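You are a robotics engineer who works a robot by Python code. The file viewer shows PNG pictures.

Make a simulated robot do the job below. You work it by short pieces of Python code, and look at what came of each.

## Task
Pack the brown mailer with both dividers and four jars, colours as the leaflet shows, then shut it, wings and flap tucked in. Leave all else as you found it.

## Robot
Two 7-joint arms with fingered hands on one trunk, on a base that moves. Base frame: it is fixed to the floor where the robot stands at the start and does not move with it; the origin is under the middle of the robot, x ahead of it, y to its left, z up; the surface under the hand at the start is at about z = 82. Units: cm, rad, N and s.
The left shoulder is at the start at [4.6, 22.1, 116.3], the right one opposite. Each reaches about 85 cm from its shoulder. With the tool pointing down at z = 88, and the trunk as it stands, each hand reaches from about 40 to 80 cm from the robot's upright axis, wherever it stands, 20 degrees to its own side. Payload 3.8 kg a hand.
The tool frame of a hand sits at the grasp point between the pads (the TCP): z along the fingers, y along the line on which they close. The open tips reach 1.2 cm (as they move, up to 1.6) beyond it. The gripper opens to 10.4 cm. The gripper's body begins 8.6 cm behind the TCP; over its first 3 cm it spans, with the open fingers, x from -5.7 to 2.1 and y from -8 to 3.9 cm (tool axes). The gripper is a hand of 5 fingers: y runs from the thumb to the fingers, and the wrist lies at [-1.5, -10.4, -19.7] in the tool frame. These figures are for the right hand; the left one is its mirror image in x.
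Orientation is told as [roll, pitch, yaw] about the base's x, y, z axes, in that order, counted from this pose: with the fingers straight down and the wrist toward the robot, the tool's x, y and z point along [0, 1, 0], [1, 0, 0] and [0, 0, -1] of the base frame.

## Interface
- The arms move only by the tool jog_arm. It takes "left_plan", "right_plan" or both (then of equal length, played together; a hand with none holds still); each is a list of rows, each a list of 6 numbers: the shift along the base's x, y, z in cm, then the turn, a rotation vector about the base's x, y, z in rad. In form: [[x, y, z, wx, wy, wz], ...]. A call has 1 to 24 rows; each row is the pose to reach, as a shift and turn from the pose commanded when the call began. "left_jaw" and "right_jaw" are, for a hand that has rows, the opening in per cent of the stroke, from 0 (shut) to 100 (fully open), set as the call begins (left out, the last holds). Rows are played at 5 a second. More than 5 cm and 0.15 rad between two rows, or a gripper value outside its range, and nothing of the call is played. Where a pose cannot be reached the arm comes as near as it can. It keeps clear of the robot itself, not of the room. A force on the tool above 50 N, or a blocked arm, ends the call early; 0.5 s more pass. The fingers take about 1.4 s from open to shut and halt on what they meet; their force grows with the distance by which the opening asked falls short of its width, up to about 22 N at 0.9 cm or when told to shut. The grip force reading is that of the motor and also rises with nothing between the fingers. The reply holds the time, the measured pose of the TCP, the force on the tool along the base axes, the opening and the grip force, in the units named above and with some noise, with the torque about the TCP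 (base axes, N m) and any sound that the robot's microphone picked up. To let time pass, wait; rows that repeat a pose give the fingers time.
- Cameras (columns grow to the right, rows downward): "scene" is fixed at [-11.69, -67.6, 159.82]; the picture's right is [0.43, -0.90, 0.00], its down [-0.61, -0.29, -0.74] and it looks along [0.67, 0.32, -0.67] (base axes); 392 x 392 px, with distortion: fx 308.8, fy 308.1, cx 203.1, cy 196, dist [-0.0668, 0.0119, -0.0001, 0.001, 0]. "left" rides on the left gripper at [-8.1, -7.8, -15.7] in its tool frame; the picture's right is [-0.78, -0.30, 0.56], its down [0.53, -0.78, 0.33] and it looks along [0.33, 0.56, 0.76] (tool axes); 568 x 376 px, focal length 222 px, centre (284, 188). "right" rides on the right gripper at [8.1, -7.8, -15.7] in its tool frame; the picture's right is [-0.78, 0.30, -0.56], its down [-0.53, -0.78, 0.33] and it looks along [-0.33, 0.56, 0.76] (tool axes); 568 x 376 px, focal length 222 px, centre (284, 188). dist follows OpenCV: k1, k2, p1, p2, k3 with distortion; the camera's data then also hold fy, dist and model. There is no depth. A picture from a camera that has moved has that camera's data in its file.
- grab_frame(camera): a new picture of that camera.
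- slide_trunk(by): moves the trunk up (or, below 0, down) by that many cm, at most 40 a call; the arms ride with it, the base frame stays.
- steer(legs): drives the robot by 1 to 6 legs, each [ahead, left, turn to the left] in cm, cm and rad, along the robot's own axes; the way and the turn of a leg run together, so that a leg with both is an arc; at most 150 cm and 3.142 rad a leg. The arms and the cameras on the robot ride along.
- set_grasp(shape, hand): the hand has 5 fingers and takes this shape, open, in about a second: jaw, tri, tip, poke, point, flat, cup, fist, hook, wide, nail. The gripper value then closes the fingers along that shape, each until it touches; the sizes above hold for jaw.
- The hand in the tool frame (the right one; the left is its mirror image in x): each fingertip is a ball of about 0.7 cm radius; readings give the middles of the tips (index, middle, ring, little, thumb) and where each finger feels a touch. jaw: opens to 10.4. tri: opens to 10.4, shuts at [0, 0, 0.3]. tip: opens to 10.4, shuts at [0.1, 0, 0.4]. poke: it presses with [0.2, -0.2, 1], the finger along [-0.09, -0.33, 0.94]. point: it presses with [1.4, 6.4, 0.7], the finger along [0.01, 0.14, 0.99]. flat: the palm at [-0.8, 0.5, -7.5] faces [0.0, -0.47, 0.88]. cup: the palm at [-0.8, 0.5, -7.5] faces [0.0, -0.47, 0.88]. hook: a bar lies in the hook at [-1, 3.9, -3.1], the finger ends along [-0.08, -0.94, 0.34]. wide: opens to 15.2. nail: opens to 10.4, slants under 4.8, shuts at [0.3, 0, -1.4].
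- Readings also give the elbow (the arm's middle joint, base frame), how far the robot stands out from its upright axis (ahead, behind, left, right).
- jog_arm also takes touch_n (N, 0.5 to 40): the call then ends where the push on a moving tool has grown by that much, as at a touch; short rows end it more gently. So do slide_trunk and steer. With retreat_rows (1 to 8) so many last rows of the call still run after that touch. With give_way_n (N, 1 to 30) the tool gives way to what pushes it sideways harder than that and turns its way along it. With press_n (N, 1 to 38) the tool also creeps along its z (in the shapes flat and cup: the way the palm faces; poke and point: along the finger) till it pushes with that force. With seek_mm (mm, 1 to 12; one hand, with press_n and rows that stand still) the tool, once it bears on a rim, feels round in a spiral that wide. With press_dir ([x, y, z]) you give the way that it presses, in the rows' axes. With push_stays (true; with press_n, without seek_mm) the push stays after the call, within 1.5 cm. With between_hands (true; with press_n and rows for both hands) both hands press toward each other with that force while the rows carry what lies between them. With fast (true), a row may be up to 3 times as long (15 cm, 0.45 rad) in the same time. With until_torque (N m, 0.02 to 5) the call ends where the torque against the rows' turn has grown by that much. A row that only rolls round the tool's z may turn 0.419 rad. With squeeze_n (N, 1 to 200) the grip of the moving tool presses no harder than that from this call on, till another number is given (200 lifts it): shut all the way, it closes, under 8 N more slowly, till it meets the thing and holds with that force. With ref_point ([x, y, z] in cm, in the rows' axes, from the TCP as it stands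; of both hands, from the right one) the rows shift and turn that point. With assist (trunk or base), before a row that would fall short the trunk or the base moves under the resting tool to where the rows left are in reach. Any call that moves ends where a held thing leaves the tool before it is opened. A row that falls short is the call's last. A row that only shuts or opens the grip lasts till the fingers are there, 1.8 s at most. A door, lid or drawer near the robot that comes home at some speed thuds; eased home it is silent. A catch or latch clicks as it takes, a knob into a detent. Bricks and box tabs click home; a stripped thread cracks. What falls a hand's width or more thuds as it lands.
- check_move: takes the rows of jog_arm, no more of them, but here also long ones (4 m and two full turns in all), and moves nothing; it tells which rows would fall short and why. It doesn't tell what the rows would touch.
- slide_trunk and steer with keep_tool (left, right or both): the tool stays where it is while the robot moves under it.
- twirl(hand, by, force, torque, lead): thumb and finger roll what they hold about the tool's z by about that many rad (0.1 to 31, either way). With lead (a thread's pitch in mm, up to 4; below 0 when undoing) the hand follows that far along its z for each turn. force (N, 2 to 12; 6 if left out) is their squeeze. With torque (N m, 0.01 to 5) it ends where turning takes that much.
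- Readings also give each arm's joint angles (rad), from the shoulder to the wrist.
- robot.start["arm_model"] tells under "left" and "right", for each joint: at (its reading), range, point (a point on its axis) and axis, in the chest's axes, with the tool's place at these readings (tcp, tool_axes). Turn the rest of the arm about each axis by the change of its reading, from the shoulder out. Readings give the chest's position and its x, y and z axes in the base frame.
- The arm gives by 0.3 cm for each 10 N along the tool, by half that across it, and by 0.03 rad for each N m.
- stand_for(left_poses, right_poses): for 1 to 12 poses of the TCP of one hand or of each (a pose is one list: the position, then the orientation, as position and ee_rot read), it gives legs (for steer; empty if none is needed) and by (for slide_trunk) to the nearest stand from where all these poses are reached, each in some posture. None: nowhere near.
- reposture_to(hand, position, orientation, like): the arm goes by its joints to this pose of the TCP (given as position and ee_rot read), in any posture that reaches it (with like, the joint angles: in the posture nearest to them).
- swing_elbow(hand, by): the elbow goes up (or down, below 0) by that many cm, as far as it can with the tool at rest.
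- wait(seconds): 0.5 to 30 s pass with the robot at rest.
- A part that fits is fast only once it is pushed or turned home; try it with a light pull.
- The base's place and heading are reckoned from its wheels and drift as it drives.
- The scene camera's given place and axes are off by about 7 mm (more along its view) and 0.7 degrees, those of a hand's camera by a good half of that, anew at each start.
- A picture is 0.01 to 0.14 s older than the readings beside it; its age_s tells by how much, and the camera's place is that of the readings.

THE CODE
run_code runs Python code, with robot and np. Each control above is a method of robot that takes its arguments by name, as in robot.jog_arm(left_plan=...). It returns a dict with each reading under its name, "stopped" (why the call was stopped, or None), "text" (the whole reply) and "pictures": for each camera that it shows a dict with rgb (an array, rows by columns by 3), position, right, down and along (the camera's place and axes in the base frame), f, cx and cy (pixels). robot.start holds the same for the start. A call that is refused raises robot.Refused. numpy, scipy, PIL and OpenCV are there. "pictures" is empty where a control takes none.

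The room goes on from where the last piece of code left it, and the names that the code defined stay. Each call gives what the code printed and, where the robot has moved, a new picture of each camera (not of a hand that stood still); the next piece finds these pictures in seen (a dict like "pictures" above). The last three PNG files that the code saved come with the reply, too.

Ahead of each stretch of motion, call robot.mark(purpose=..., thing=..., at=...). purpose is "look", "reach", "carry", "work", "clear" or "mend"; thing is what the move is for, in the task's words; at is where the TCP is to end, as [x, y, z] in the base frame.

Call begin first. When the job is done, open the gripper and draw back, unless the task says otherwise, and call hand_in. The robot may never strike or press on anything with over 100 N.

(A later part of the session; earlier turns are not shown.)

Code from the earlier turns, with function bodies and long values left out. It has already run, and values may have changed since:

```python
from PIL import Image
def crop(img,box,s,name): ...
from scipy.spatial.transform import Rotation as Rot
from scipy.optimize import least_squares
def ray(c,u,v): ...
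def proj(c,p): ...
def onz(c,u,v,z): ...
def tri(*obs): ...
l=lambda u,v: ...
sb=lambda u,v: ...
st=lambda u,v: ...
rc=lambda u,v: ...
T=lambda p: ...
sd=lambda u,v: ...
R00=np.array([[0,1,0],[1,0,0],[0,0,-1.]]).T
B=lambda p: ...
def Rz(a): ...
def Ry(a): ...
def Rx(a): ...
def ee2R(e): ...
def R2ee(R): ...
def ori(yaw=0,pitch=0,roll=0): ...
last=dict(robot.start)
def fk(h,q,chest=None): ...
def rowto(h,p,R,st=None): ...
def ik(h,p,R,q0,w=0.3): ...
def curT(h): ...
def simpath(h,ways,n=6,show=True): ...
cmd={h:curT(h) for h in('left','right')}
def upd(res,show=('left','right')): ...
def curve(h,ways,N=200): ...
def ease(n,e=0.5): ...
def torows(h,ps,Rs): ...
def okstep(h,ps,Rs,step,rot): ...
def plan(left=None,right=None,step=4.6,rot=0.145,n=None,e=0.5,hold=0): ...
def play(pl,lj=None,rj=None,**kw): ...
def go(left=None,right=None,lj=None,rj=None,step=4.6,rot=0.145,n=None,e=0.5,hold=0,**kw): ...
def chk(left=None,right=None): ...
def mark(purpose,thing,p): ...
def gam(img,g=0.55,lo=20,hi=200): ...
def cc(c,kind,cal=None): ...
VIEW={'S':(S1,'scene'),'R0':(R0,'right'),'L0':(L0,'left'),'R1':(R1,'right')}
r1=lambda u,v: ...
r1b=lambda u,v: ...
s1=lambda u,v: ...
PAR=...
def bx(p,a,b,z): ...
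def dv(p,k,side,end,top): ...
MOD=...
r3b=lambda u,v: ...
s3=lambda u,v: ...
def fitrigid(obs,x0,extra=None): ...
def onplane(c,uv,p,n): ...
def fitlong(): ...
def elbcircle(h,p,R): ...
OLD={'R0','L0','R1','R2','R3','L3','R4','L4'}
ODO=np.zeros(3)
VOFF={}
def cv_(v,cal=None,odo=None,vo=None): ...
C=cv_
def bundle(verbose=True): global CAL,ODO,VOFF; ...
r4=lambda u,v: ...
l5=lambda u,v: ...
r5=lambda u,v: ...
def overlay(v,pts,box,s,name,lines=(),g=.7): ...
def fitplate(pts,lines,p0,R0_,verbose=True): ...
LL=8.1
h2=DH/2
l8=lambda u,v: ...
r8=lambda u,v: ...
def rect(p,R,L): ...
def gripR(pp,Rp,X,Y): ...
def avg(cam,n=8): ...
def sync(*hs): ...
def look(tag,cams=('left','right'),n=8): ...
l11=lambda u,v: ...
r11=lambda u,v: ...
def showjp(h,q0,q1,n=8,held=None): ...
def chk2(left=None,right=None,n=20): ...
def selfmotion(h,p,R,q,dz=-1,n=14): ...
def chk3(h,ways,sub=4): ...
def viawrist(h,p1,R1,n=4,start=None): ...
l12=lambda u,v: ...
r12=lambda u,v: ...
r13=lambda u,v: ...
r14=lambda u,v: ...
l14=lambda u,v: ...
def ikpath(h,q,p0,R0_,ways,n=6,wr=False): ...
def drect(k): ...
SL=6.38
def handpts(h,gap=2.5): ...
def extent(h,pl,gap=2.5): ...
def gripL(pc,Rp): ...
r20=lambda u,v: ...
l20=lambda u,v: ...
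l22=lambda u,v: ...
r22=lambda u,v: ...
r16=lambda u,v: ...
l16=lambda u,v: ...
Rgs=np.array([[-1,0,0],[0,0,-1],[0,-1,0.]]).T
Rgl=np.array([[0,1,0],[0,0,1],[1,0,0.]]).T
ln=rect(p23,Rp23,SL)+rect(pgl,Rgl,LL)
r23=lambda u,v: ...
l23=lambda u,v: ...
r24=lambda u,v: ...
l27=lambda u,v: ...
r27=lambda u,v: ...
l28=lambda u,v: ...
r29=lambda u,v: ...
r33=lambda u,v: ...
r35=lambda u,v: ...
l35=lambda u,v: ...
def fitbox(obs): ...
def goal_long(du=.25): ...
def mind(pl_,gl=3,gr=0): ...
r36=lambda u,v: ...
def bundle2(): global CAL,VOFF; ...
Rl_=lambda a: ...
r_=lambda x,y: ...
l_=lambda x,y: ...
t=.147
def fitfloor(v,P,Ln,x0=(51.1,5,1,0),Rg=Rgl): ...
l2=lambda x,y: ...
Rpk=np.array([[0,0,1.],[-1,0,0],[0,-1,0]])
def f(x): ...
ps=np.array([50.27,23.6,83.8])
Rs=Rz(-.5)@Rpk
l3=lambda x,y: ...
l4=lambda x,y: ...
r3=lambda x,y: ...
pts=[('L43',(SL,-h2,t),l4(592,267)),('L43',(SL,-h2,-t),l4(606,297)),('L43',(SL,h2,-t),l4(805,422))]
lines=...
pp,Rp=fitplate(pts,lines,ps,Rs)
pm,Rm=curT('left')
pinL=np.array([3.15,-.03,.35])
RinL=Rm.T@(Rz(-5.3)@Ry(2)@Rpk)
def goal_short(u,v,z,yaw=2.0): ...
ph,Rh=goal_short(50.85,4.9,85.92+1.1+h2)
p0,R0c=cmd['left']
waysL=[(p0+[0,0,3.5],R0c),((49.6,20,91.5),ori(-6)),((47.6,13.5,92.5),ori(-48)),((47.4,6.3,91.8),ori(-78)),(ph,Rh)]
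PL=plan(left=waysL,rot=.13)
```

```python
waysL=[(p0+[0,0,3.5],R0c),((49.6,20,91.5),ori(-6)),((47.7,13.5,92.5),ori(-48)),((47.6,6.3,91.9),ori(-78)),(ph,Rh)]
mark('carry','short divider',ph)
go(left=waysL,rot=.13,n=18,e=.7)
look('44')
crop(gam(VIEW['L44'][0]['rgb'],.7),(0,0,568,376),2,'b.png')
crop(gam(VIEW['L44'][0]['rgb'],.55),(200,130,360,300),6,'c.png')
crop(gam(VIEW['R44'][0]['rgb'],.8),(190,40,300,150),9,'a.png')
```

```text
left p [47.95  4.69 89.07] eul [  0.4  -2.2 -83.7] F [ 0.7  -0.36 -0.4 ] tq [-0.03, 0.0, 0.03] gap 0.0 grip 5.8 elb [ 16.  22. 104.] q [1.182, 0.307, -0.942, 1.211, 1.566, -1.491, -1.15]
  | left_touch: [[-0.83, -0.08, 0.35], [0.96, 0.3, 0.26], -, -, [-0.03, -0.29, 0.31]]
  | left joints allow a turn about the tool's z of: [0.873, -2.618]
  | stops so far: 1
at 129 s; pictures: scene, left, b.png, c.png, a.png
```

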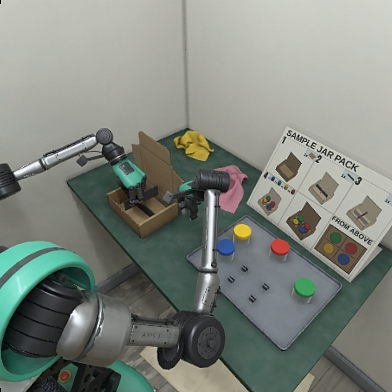

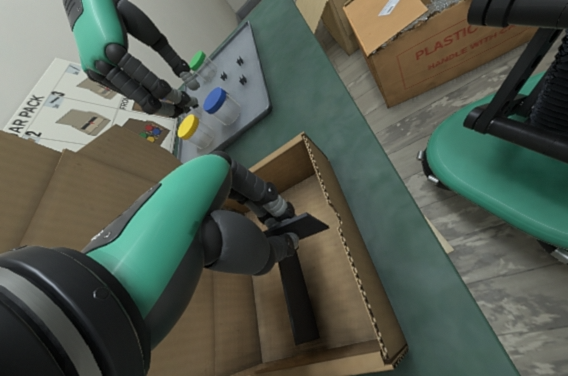

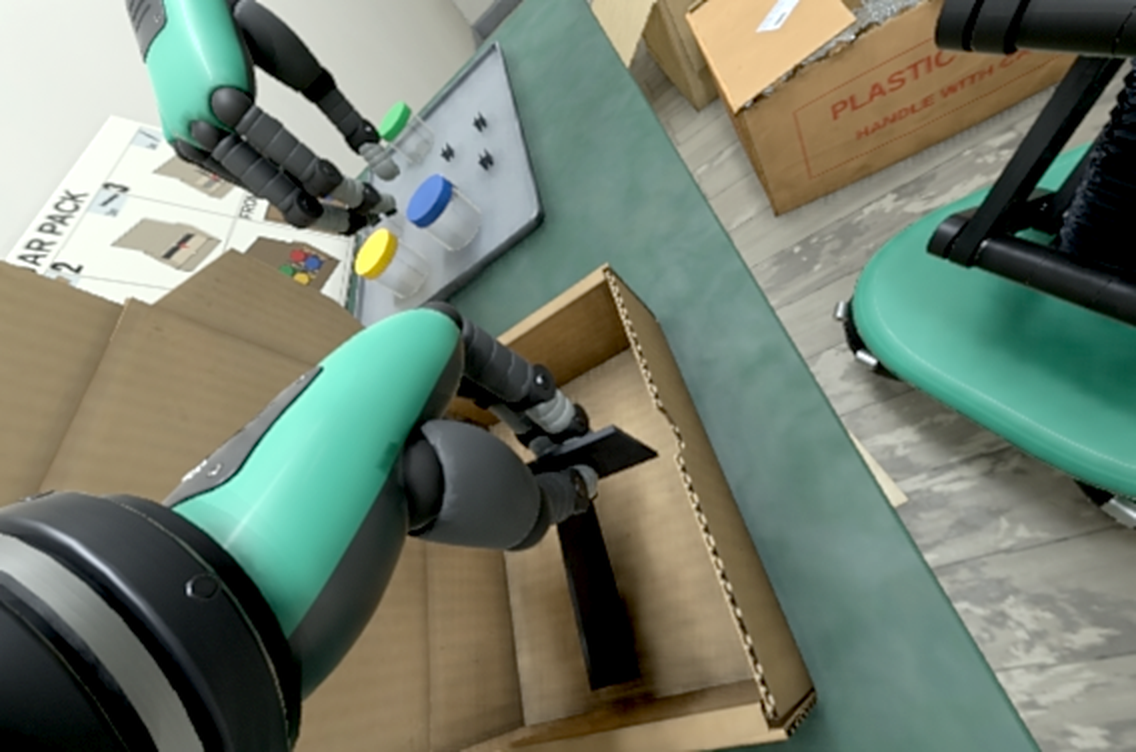

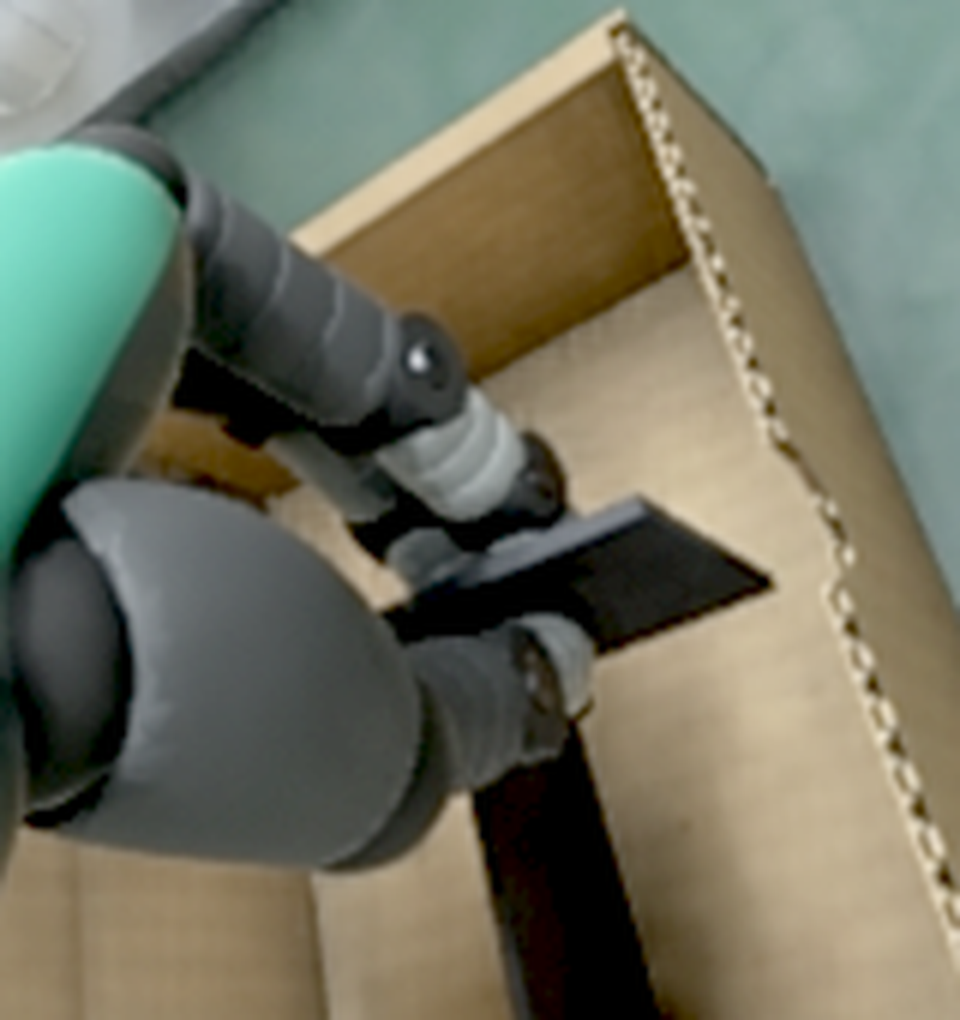

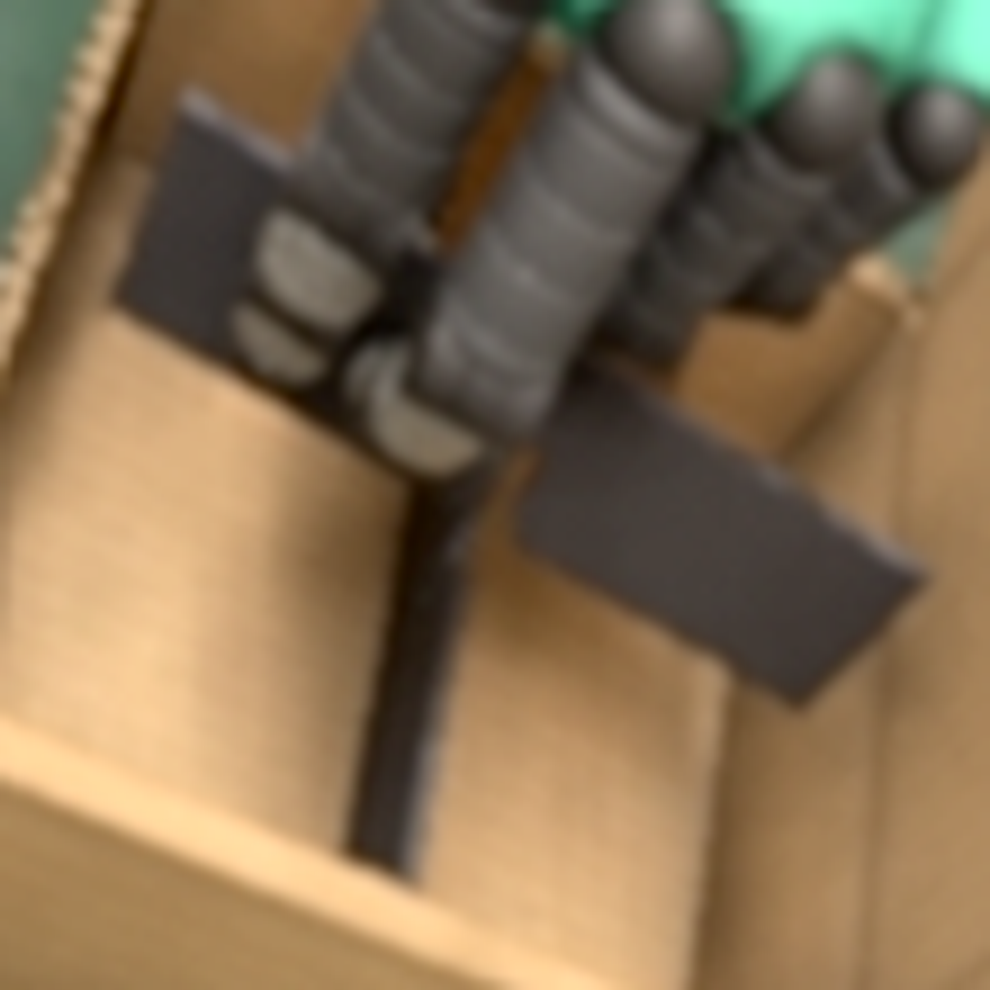

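```python
look('44',n=16)
crop(gam(VIEW['L44'][0]['rgb'],.45),(255,200,345,355),7,'c.png')
crop(gam(VIEW['R44'][0]['rgb'],.6),(195,45,300,145),10,'a.png')
```

```text
at 129 s; pictures: c.png, a.png
```

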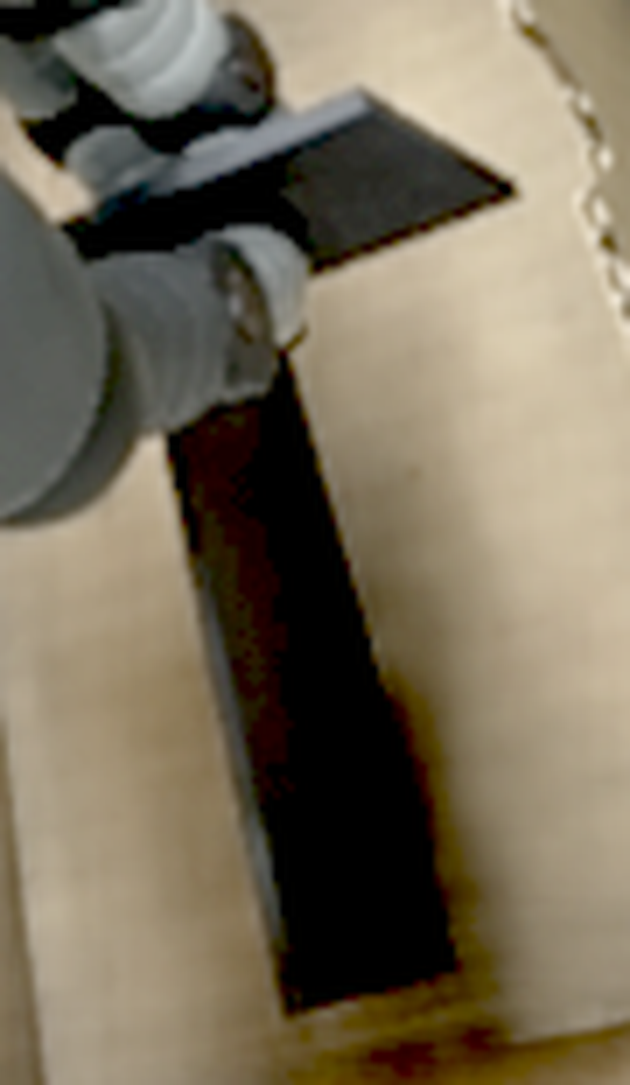

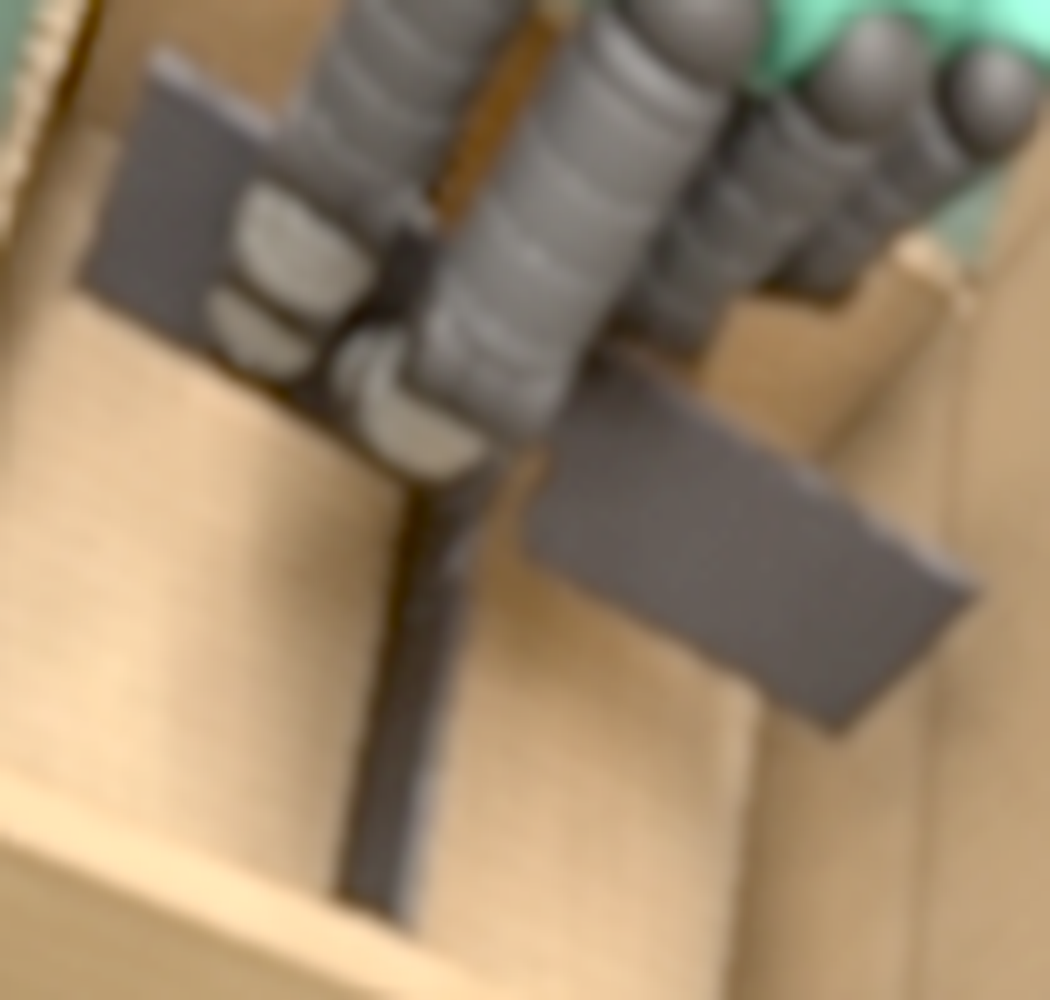

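```python
r5=lambda x,y:(195+x/10,45+y/10);l5=lambda x,y:(255+x/7,200+y/7)
# long: upright on floor, u,v,yaw from both views
def fitlong(obs,lines,x0=(51.2,4.7,2.5)):
    def f(x):
        R=Rz(x[2])@Rgl;p=np.array([x[0],x[1],82.1+h2]);e=[]
        for v,q,uv in obs: e+=list(proj(C(v),p+R@np.array(q))-uv)
        for v,a,b,uv in lines:
            a_=proj(C(v),p+R@np.array(a));b_=proj(C(v),p+R@np.array(b));tt=(b_-a_)/np.linalg.norm(b_-a_);d=np.array(uv)-a_;e.append(tt[0]*d[1]-tt[1]*d[0])
        return e
    s=least_squares(f,x0);print('long',s.x,np.round(s.fun,1));return s.x
TOPF=((LL,h2,t),(0,h2,t));BOTN=((LL,-h2,-t),(0,-h2,-t))
oL=[('L44',(LL,h2,t),l5(281,1022)),('L44',(LL,-h2,-t),l5(463,970))];lL=[('L44',*TOPF,l5(163,440)),('L44',*BOTN,l5(289,350))]
oR=[('R43',(LL,h2,0),r3(483,357))];lR=[('R44',*TOPF,r5(417,925)),('R44',*BOTN,r5(333,890)),('R44',*BOTN,r5(405,505)),('R44',*TOPF,r5(453,670))]
fitlong(oL,lL);fitlong(oR,lR);xl=fitlong(oL+oR,lL+lR)
pR=[('R44',(SL,-h2,-t),r5(158,46)),('R44',(SL,h2,t),r5(76,287)),('R44',(-SL,-h2,t),r5(980,598)),('R44',(-SL,h2,t),r5(836,742)),('R44',(-.58,h2,t),r5(526,556))]
pL=[('L44',(SL,-h2,t),l5(358,86)),('L44',(SL,-h2,-t),l5(370,110)),('L44',(SL,h2,-t),l5(521,192))]
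lnL=[('L44',(SL,h2,-t),(0,h2,-t),l5(312,275)),('L44',(SL,-h2,t),(0,-h2,t),l5(60,222))]
pp,Rp=fitplate(pR+pL,lnL,np.array([51,4.9,88.9]),Rz(2)@Rgs);print(pp,np.degrees(Rot.from_matrix(Rp@Rgs.T).as_euler('xyz')),'mouth',pp+Rp[:,1]*h2)
pp2,Rp2=fitplate(pR,[],np.array([51,4.9,88.9]),Rz(2)@Rgs);print(pp2,np.degrees(Rot.from_matrix(Rp2@Rgs.T).as_euler('xyz')))
pm,Rm=curT('left');print(Rm.T@(pp-pm),Rm.T@Rp)
pl_=np.array([xl[0],xl[1],82.1+h2]);Rl_=Rz(xl[2])@Rgl
overlay('R44',[pp+Rp@np.array([a,h2,t]) for a in(-.58,.58)]+[pl_+Rl_@np.array([a,h2,t]) for a in(-.58,.58)],(195,45,300,145),10,'a.png',rect(pp,Rp,SL)+rect(pl_,Rl_,LL),.6)
```

```text
long [51.19  4.91  2.53] [ 1.1  0.1 -1.2 -0.  -0.1  0.1]
long [50.89  4.84  2.74] [ 0.1  0.  -0.  -0.5 -0.3  0.6]
long [51.04  4.91  1.79] [ 1.6  0.  -0.7 -0.1  1.7  0.7 -1.3 -1.1  0.2  0.1  0.9  1.4]
res [ 2.2  0.3  0.3 -0.5  0.4  0.6  0.6  0.1  0.3 -0.2  0.8 -0.2 -0.  -0.2  0.6 -0.6 -0.   0.5] sd [0.02 0.03 0.04 0.53 0.3  0.35]
[51.04  4.73 88.62] [ 0.19  1.37 -1.55] mouth [51.    4.74 86.71]
res [ 0.3  0.2 -0.3 -0.1 -0.3 -0.1  0.6  0.2 -0.2 -0.2] sd [0.03 0.15 0.12 1.27 0.92 1.19]
[50.91  4.8  88.51] [-0.29 -0.96 -3.6 ]
[3.08 0.28 0.48] [[-0.99 -0.03 -0.14]
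 [-0.14 -0.04  0.99]
 [-0.04  1.    0.04]]
at 129 s; pictures: a.png
```

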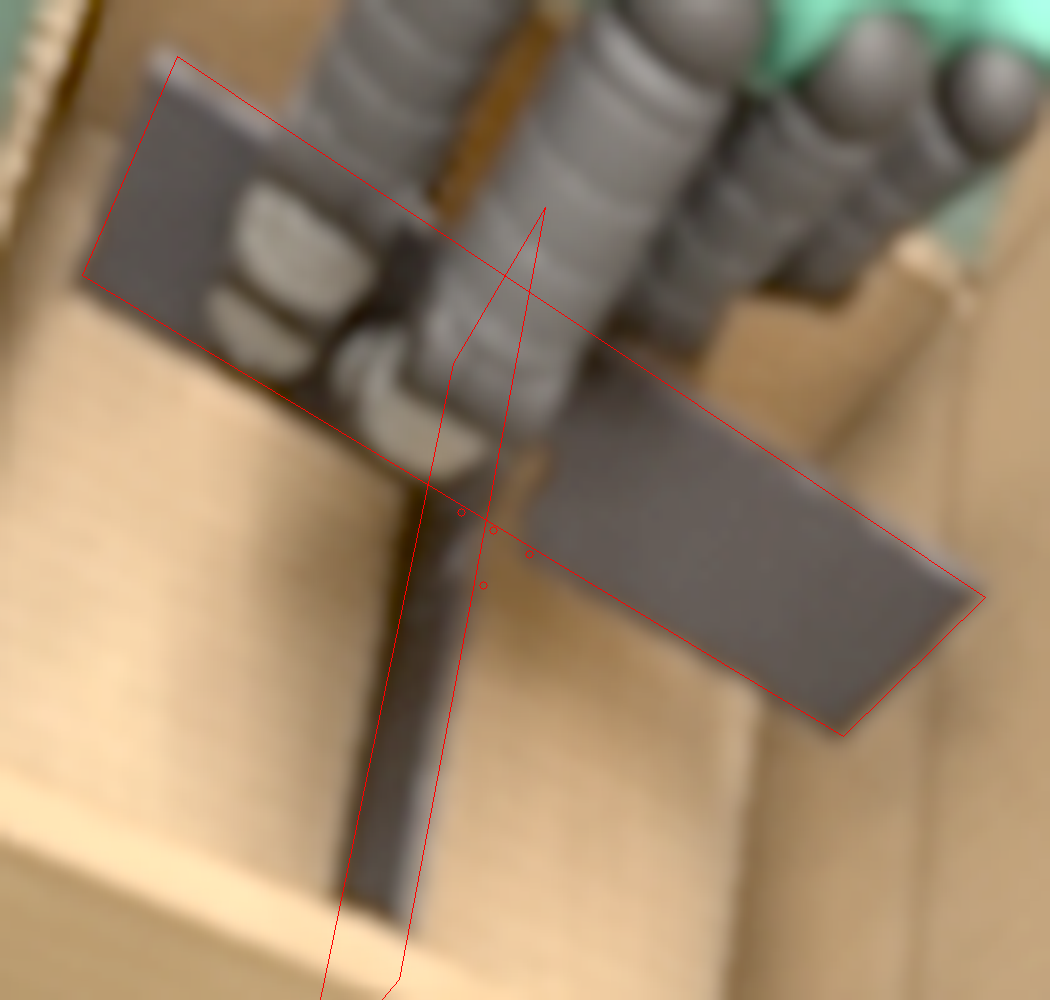

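```python
crop(gam(VIEW['L44'][0]['rgb'],.6),(280,120,340,170),8,'a.png');crop(gam(VIEW['L44'][0]['rgb'],.6),(360,326,420,376),8,'b.png')
A=np.hstack([np.array(Image.open('a.png')),np.array(Image.open('b.png'))])
crop(gam(VIEW['R44'][0]['rgb'],.9),(155,95,215,145),8,'a.png');crop(gam(VIEW['R44'][0]['rgb'],.9),(185,0,245,50),8,'b.png')
Bm=np.hstack([np.array(Image.open('a.png')),np.array(Image.open('b.png'))])
Image.fromarray(np.vstack([A,Bm])).save('c.png')
import os;os.remove('a.png');os.remove('b.png')
for n_ in('FRt','FLt'): print(n_,MOD[n_](PAR),proj(C('L44'),MOD[n_](PAR)),proj(C('R44'),MOD[n_](PAR)))
print(C('R44')['position'],C('L44')['position'])
```

```text
FRt [43.63 -5.18 88.25] [303.74 132.35] [175.17 118.49]
FLt [43.14 14.84 88.25] [395.43 369.22] [212.39  16.66]
[ 44.41 -21.91 110.9 ] [ 38.58  12.02 104.78]
at 129 s; pictures: c.png
```

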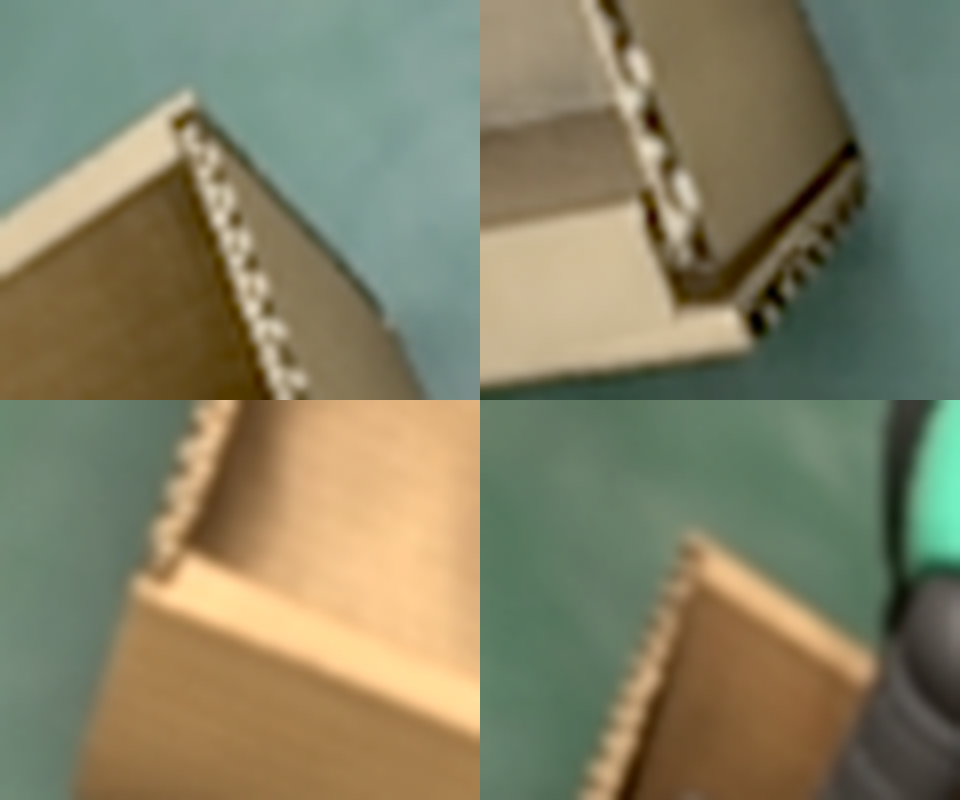

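```python
def shifted(v,x):
    c=dict(C(v));R=Rot.from_rotvec(x[3:6]).as_matrix();ctr=np.array([51,5,86.])
    c['position']=ctr+R@(c['position']-ctr)+x[:3]
    for k in('right','down','along'): c[k]=R@c[k]
    return c
def joint(vl,vr,oLong,lLong,oS,lS,oB,p0,verbose=True):
    def f(x):
        cs={vl:C(vl),vr:shifted(vr,x[:6])};cs['R43']=cs[vr]
        Rl=Rz(x[8])@Rgl;pl=np.array([x[6],x[7],82.1+h2]);ps=x[9:12];Rs=Rot.from_rotvec(x[12:15]).as_matrix()@Rgs;e=[]
        for (p,R,O,Ln) in((pl,Rl,oLong,lLong),(ps,Rs,oS,lS)):
            for v,q,uv in O: e+=list(proj(cs[v],p+R@np.array(q))-uv)
            for v,a,b,uv in Ln:
                a_=proj(cs[v],p+R@np.array(a));b_=proj(cs[v],p+R@np.array(b));tt=(b_-a_)/np.linalg.norm(b_-a_);d=np.array(uv)-a_;e.append(tt[0]*d[1]-tt[1]*d[0])
        for i,ob in enumerate(oB):
            for v,uv in ob: e+=list(proj(cs[v],x[15+3*i:18+3*i])-uv)
            e.append((x[17+3*i]-88.25)*4)
        return np.r_[e,x[:3]/.3*.4,x[3:6]/.012*.4]
    x0=np.r_[np.zeros(6),51.2,4.8,2.5,p0,0,0,0,[c for b in oB for c in onz(C(b[0][0]),*b[0][1],88.25)]]
    s=least_squares(f,x0,loss='soft_l1');x=s.x;Rs=Rot.from_rotvec(x[12:15]).as_matrix()@Rgs
    m=x[9:12]+Rs[:,1]*h2
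    print('res',s.fun.round(1));print('cam',x[:3],np.degrees(x[3:6]),'long',x[6:9],'short',x[9:12],np.degrees(x[12:15]),'mouth',m,'offset',m[:2]-x[6:8],'corners',x[15:])
    return x[6:9],x[9:12],Rs
oB=[[('L44',(303.9,131.0)),('R44',(171.6,118.5))],[('L44',(394.1,369.75)),('R44',(211.75,16.25))]]
xl,pp,Rp=joint('L44','R44',oL+oR,lL+lR,pR+pL,lnL,oB,[51,4.8,88.6])
```

```text
res [ 1.4  0.1 -0.9 -0.1  0.5  0.2 -0.3 -0.1  0.  -0.3 -0.   0.8  0.4  0.4 -0.7 -0.2 -0.2  0.1  0.3 -0.2 -0.3 -0.3  0.6  0.1 -0.3  0.1 -0.4  0.1 -0.2
 -0.1 -0.1 -0.  -0.  -0.  -0.1 -0.1  0.1 -0.3 -0.  -0.   0.3 -0.   0.1  0.   0.   0.1]
cam [ 0.24 -0.02  0.04] [0.06 0.07 0.12] long [51.17  4.92  2.62] short [51.15  4.67 88.64] [ 0.57  0.32 -1.88] mouth [51.14  4.69 86.73] offset [-0.03 -0.23] corners [43.58 -5.37 88.23 43.23 14.86 88.25]
at 129 s; pictures: none, as the robot has not moved
```

```python
pc,Rc=cmd['left'];m=pp+Rp[:,1]*h2
def mv(dyaw,d): 
    Rr=Rz(dyaw);return m+Rr@(pc-m)+np.array(d),Rr@Rc
w1=mv(4.2,(0.03,-.1,-.35));w2=mv(4.2,(0.03,-.1,-2.7))
print(w1[0],w2[0])
mark('carry','short divider',w2[0])
ps_=[mv(2.1,(.015,-.05,-.15))[0],w1[0]]+[w1[0]+(w2[0]-w1[0])*k/6 for k in range(1,7)];Rs_=[mv(2.1,(0,0,0))[1]]+[w1[1]]*7
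play({'left':(np.array(ps_),Rs_)},touch_n=2)
look('45')
crop(gam(VIEW['L45'][0]['rgb'],.5),(235,180,375,376),5.5,'c.png')
crop(gam(VIEW['R45'][0]['rgb'],.6),(190,50,295,150),10,'a.png')
```

```text
[47.77  4.19 88.91] [47.77  4.19 86.56]
left p [47.86  4.23 86.51] eul [  0.4  -2.1 -79.7] F [ 0.36  0.7  -0.4 ] tq [0.0, 0.03, 0.0] gap 0.0 grip 5.6 elb [ 15.  22. 102.] q [1.126, 0.319, -0.949, 1.237, 1.522, -1.415, -1.107]
  | left_touch: [[-0.75, 0.0, 0.39], [0.97, 0.27, 0.38], -, -, [-0.08, -0.26, 0.36]]
  | left joints allow a turn about the tool's z of: [1.047, -2.618]
  | stops so far: 1
at 132 s; pictures: scene, left, c.png, a.png
```

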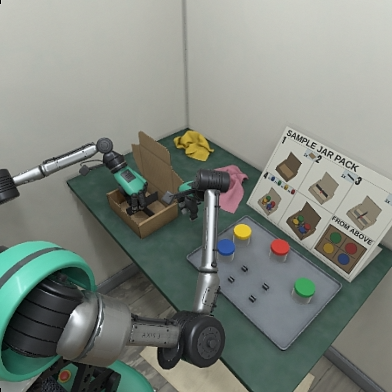

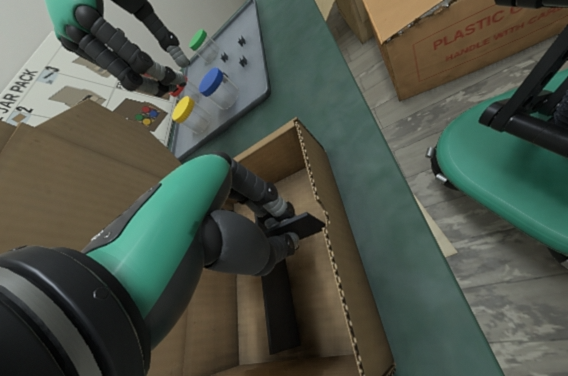

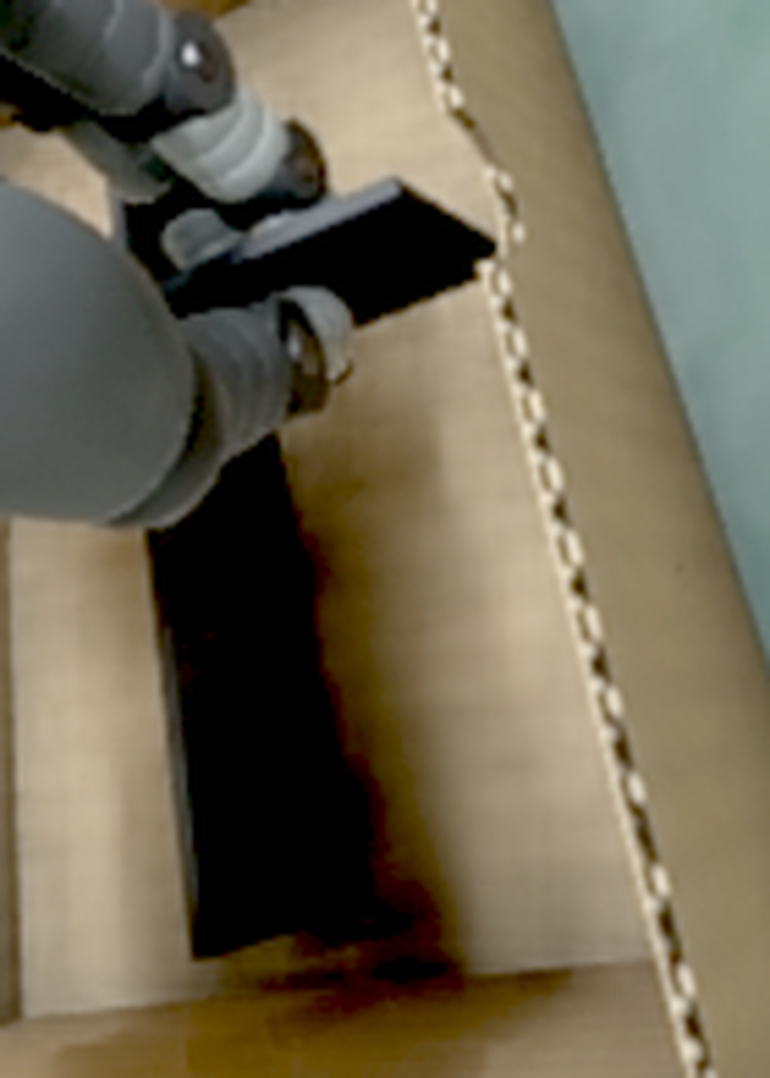

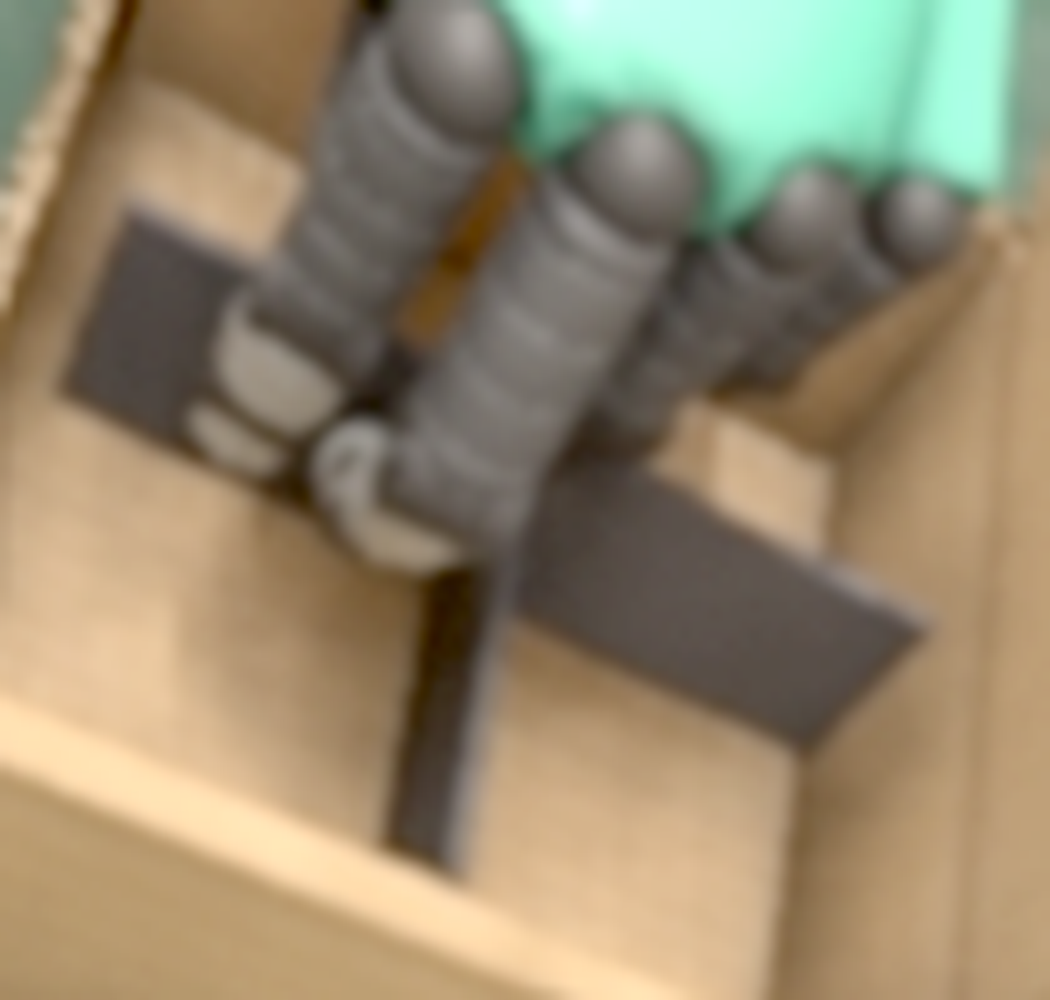

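```python
r6=lambda x,y:(190+x/10,50+y/10);l6=lambda x,y:(235+x/5.5,180+y/5.5)
oL=[('L45',(LL,h2,t),l6(190,962))];lL=[('L45',*TOPF,l6(143,535)),('L45',*BOTN,l6(277,435))]
oR=[('R43',(LL,h2,0),r3(483,357))];lR=[('R45',*TOPF,r6(467,875)),('R45',*BOTN,r6(383,840)),('R45',*BOTN,r6(422,590)),('R45',*TOPF,r6(505,640))]
pR=[('R45',(SL,-h2,-t),r6(130,195)),('R45',(SL,h2,t),r6(56,390)),('R45',(-SL,-h2,t),r6(932,634)),('R45',(-SL,h2,t),r6(808,757))]
pL=[('L45',(SL,-h2,t),l6(395,176)),('L45',(SL,-h2,-t),l6(403,193))]
lnL=[('L45',(SL,h2,-t),(0,h2,-t),l6(358,327)),('L45',(SL,h2,-t),(0,h2,-t),l6(475,275)),('L45',(SL,-h2,t),(SL,h2,t),l6(495,243))]
VIEW['R45b']=VIEW['R45']
oB=[[('L45',(296.5,117.7)),('R45',(171.6,118.5))]]
xl,pp,Rp=joint('L45','R45',oL+oR,lL+lR,pR+pL,lnL,oB,[51,4.8,85.9])
```

```text
res [ 0.3 -0.   0.3  0.  -0.3  0.7 -0.1 -0.6  0.3  0.1 -0.2 -0.2 -0.2  0.5 -0.2 -0.1  0.2 -0.   0.1 -0.1 -0.6  0.2 -0.3  1.   0.4  0.1 -0.1  0.2 -0.
 -0.2  0.5 -0.   0.  -0.1 -0.2 -0.1]
cam [ 0.34 -0.03  0.03] [-0.14 -0.33 -0.2 ] long [51.26  4.87  2.46] short [51.18  4.5  86.01] [ 2.22 -0.93  1.99] mouth [51.21  4.57 84.1 ] offset [-0.05 -0.3 ] corners [43.64 -5.31 88.2 ]
at 132 s; pictures: none, as the robot has not moved
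```

```python
pc,Rc=cmd['left']
ds=[(.02,.15,-.1),(.04,.3,-.3),(.04,.32,-.65),(.04,.33,-1.0),(.03,.36,-1.35),(.02,.4,-1.7),(0,.43,-2.0),(0,.43,-2.25)]
mark('work','short divider',pc+ds[-1])
play({'left':(pc+np.array(ds),[Rc]*len(ds))},touch_n=3)
look('46')
crop(gam(VIEW['L46'][0]['rgb'],.5),(215,150,375,376),4.5,'c.png')
crop(gam(VIEW['R46'][0]['rgb'],.6),(190,50,295,150),10,'a.png')
```

```text
left p [47.96  4.66 84.54] eul [  0.4  -2.1 -79.7] F [ 0.17 -0.14  1.3 ] tq [0.02, -0.01, -0.01] gap 0.04 grip 6.0 elb [ 15.  22. 102.] q [1.1, 0.314, -0.953, 1.206, 1.511, -1.395, -1.147]
  | left_touch: [[-0.79, -0.1, 0.45], [1.03, 0.2, 0.21], -, -, [-0.06, -0.33, 0.28]]
  | left joints allow a turn about the tool's z of: [0.873, -2.618]
  | stops so far: 1
  | stopped in row 8 (left hand): the force on the tool changed by as much as was asked; the commanded pose now lies on the row's line, as far along as the tool got
STOPPED stopped in row 8 (left hand): the force on the tool changed by as much as was asked; the commanded pose now lies on the row's line, as far along as the tool got
at 134 s; pictures: scene, left, c.png, a.png
```

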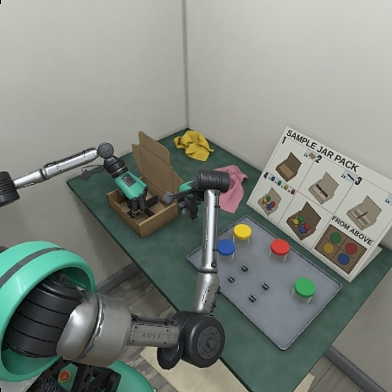

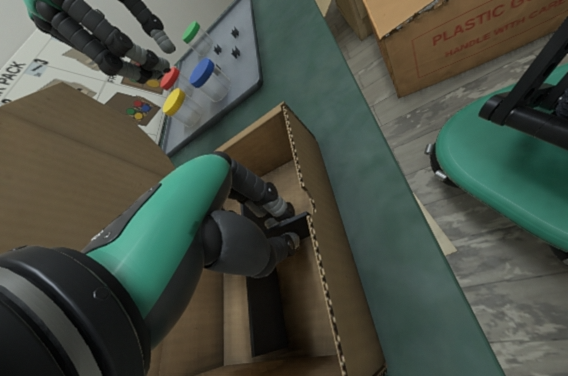

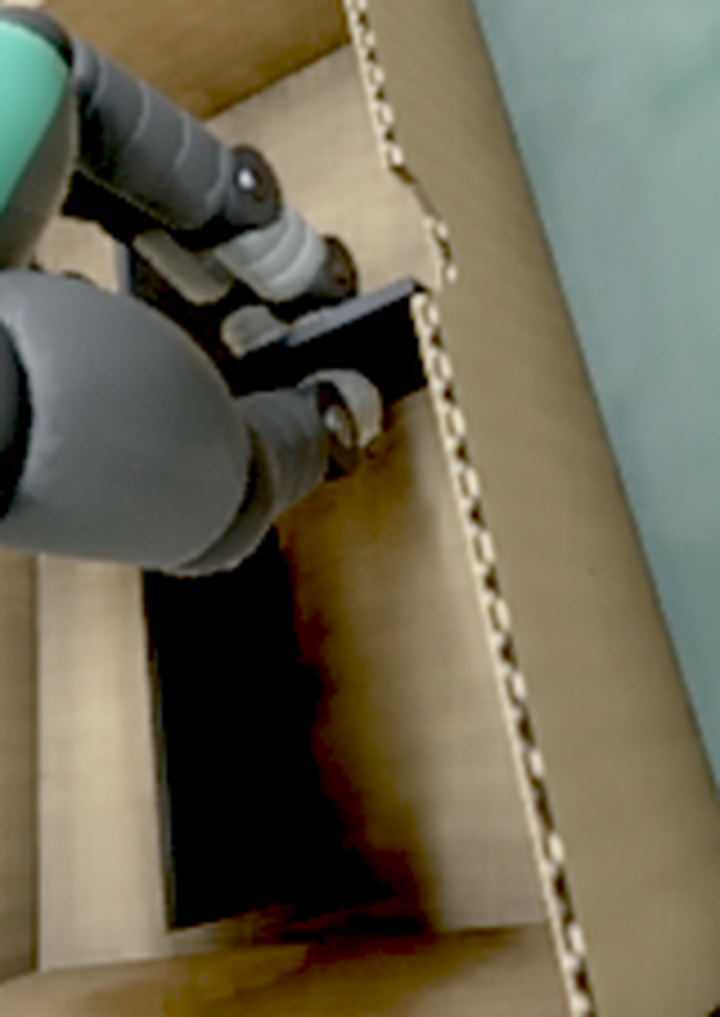

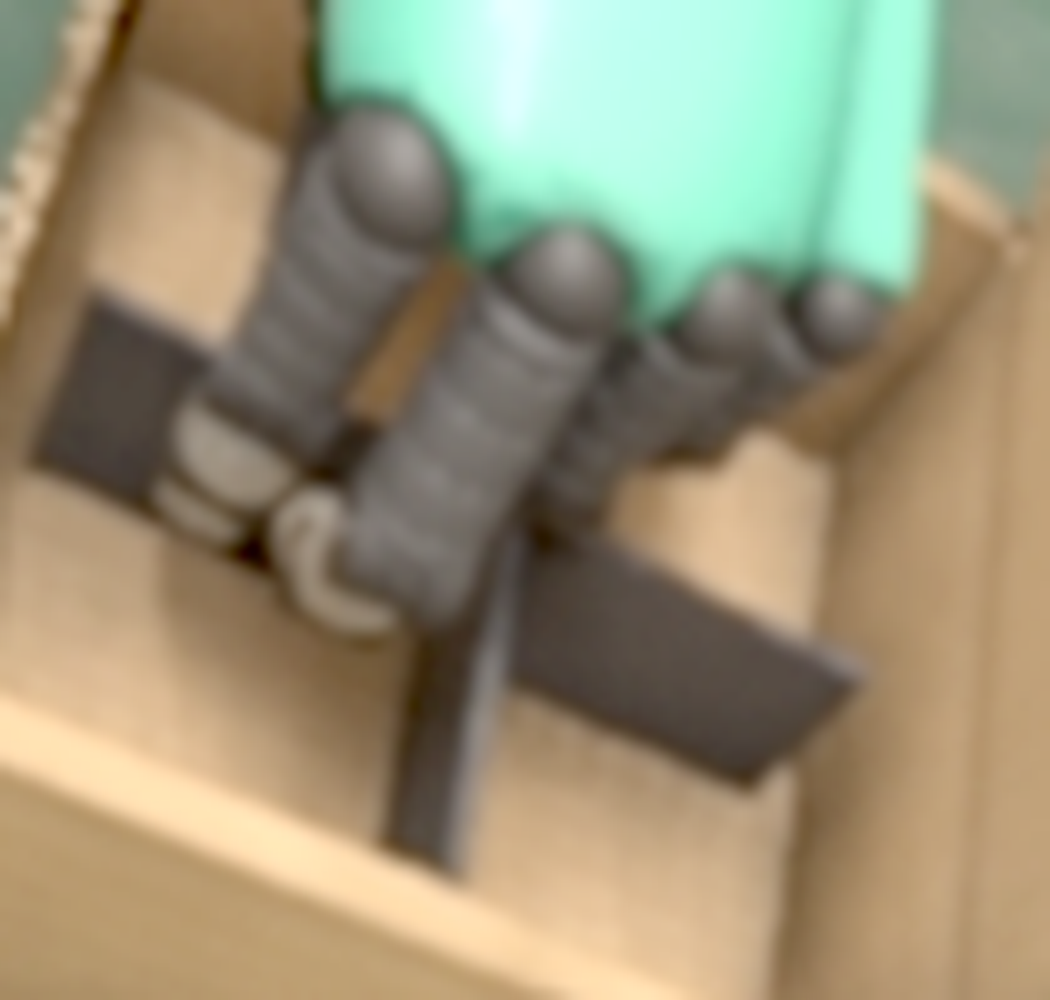

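```python
print(last['right_fingertips'],last['left_fingertips'])
VIEW['S46']=(avg('scene',8),'scene')
from scipy.spatial import ConvexHull
from matplotlib.path import Path as MP
def cmask(img,col):
    im=img.astype(float);r,g,b=im[...,0],im[...,1],im[...,2]
    if col=='blue': return (b-r)/(b+r+10)
    if col=='red': return (r-g)/(r+g+10)
    if col=='yellow': return (np.minimum(r,g)-b)/(np.minimum(r,g)+b+10)
    if col=='green': return (g-np.maximum(r,b))/(g+np.maximum(r,b)+10)
JAR={'blue':(59.1,-27.2),'yellow':(67.0,-26.5),'red':(70.7,-38.2),'green':(64.8,-51.0)}
def circ(p,r,z,n=36): a=np.arange(n)*2*np.pi/n;return np.c_[p[0]+r*np.cos(a),p[1]+r*np.sin(a),np.full(n,z)]
def ln(P): return [(P[i],P[(i+1)%len(P)]) for i in range(len(P))]
print(list(VIEW))
L_=[l for p in JAR.values() for l in ln(circ(p,2.8,87.05))+ln(circ(p,2.6,82.0))]
overlay('S',[],(200,215,330,320),7,'a.png',L_,1) if 'S' in VIEW else None
overlay('L46',[],(150,10,240,135),7,'b.png',L_,.8)
overlay('R46',[],(200,300,360,376),6,'c.png',[l for k in('blue','yellow') for l in ln(circ(JAR[k],2.8,87.05))+ln(circ(JAR[k],2.6,82.0))],1)
```

```text
[[0.82, 1.83, 0.39], [-0.98, 1.73, 0.41], [-2.5, -0.79, -5.58], [-3.67, -0.8, -6.21], [-0.06, -1.76, 0.27]] [[-0.95, 0.45, 0.43], [0.86, 0.71, 0.34], [2.46, -0.42, -6.58], [3.7, -0.58, -7.09], [0.02, -0.8, 0.33]]
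Traceback (most recent call last):
  File "code102", line 4, in <module>
    from matplotlib.path import Path as MP
ModuleNotFoundError: No module named 'matplotlib'
at 134 s; pictures: none, as the robot has not moved
```

```python
def cmask(img,col):
    im=img.astype(float);r,g,b=im[...,0],im[...,1],im[...,2]
    if col=='blue': return (b-r)/(b+r+10)
    if col=='red': return (r-g)/(r+g+10)
    if col=='yellow': return (np.minimum(r,g)-b)/(np.minimum(r,g)+b+10)
    if col=='green': return (g-np.maximum(r,b))/(g+np.maximum(r,b)+10)
JAR={'blue':(59.1,-27.2),'yellow':(67.0,-26.5),'red':(70.7,-38.2),'green':(64.8,-51.0)}
def circ(p,r,z,n=36): a=np.arange(n)*2*np.pi/n;return np.c_[p[0]+r*np.cos(a),p[1]+r*np.sin(a),np.full(n,z)]
def ln(P): return [(P[i],P[(i+1)%len(P)]) for i in range(len(P))]
print(list(VIEW),OLD,VOFF,ODO)
L_=[l for p in JAR.values() for l in ln(circ(p,2.8,87.05))+ln(circ(p,2.6,82.0))]
overlay('S46',[],(200,215,330,320),7,'a.png',L_,1)
overlay('L46',[],(150,10,240,135),7,'b.png',L_,.8)
overlay('R46',[],(200,300,360,376),6,'c.png',[l for k in('blue','yellow') for l in ln(circ(JAR[k],2.8,87.05))+ln(circ(JAR[k],2.6,82.0))],1)
```

```text
['S', 'R0', 'L0', 'R1', 'R2', 'R3', 'L3', 'S3', 'R4', 'L4', 'S4', 'R5', 'L5', 'R6', 'L6', 'R7', 'L7', 'R8', 'L8', 'R9', 'L9', 'L10', 'R10', 'L11', 'R11', 'L12', 'R12', 'L13', 'R13', 'L14', 'R14', 'R15', 'L16', 'R16', 'R17', 'R18', 'R19', 'L20', 'R20', 'L21', 'R21', 'L22', 'R22', 'L23', 'R23', 'L24', 'R24', 'L25', 'L26', 'R26', 'L27', 'R27', 'L28', 'R28', 'L29', 'R29', 'L30', 'R30', 'L31', 'R31', 'L32', 'R32', 'L33', 'R33', 'L34', 'R34', 'L35', 'R35', 'L36', 'R36', 'L37', 'R37', 'L38', 'R38', 'L39', 'R39', 'L40', 'R40', 'L41', 'L42', 'R42', 'L43', 'R43', 'L44', 'R44', 'L45', 'R45', 'R45b', 'L46', 'R46', 'S46'] {'R1', 'R4', 'R3',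 'L3', 'R2', 'L0', 'L4', 'R0'} {'L0': array([-0.02,  0.11, -0.01]), 'L12': array([-0.  , -0.09, -0.02]), 'L13': array([ 0.  , -0.09, -0.01]), 'L3': array([-0.03,  0.  , -0.01]), 'L4': array([ 0.01, -0.01,  0.01]), 'L5': array([0.  , 0.09, 0.06]), 'R0': array([ 0.05, -0.08,  0.03]), 'R1': array([-0.06, -0.09,  0.01]), 'R12': array([ 0.06, -0.04, -0.01]), 'R13': array([ 0.01,  0.01, -0.05]), 'R2': array([0.03, 0.06, 0.  ]), 'R3': array([ 0.01,  0.11, -0.03]), 'R4': array([-0.01, -0.05,  0.05]), 'R5': array([-0.01, -0.  ,  0.  ]), 'L11': array([ 0.06,  0.01, -0.  ]), 'L16': array([-0.03, -0.02, -0.  ]), 'L20': array([0.05, 0.03, 0.06]), 'L22': array([-0.02,  0.01,  0.04]), 'L23': array([0.02, 0.01, 0.01]), 'L27': array([0.01, 0.16, 0.02]), 'L33': array([ 0.01, -0.03, -0.01]), 'L35': array([ 0.01, -0.01,  0.04]), 'L36': array([-0.04,  0.01, -0.05]), 'L8': array([-0.02,  0.01, -0.02]), 'R11': array([-0.06, -0.01,  0.  ]), 'R16': array([-0.01,  0.05, -0.  ]), 'R20': array([-0.05, -0.03, -0.06]), 'R22': array([ 0.02, -0.01, -0.04]), 'R23': array([-0.02, -0.01, -0.01]), 'R27': array([-0.03, -0.01,  0.02]), 'R33': array([-0.01,  0.03,  0.01]), 'R35': array([-0.01,  0.01, -0.04]), 'R36': array([ 0.04, -0.01,  0.05]), 'R8': array([ 0.02, -0.01,  0.02])} [-0.16  0.15 -0.15]
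at 134 s; pictures: a.png, b.png, c.png
```

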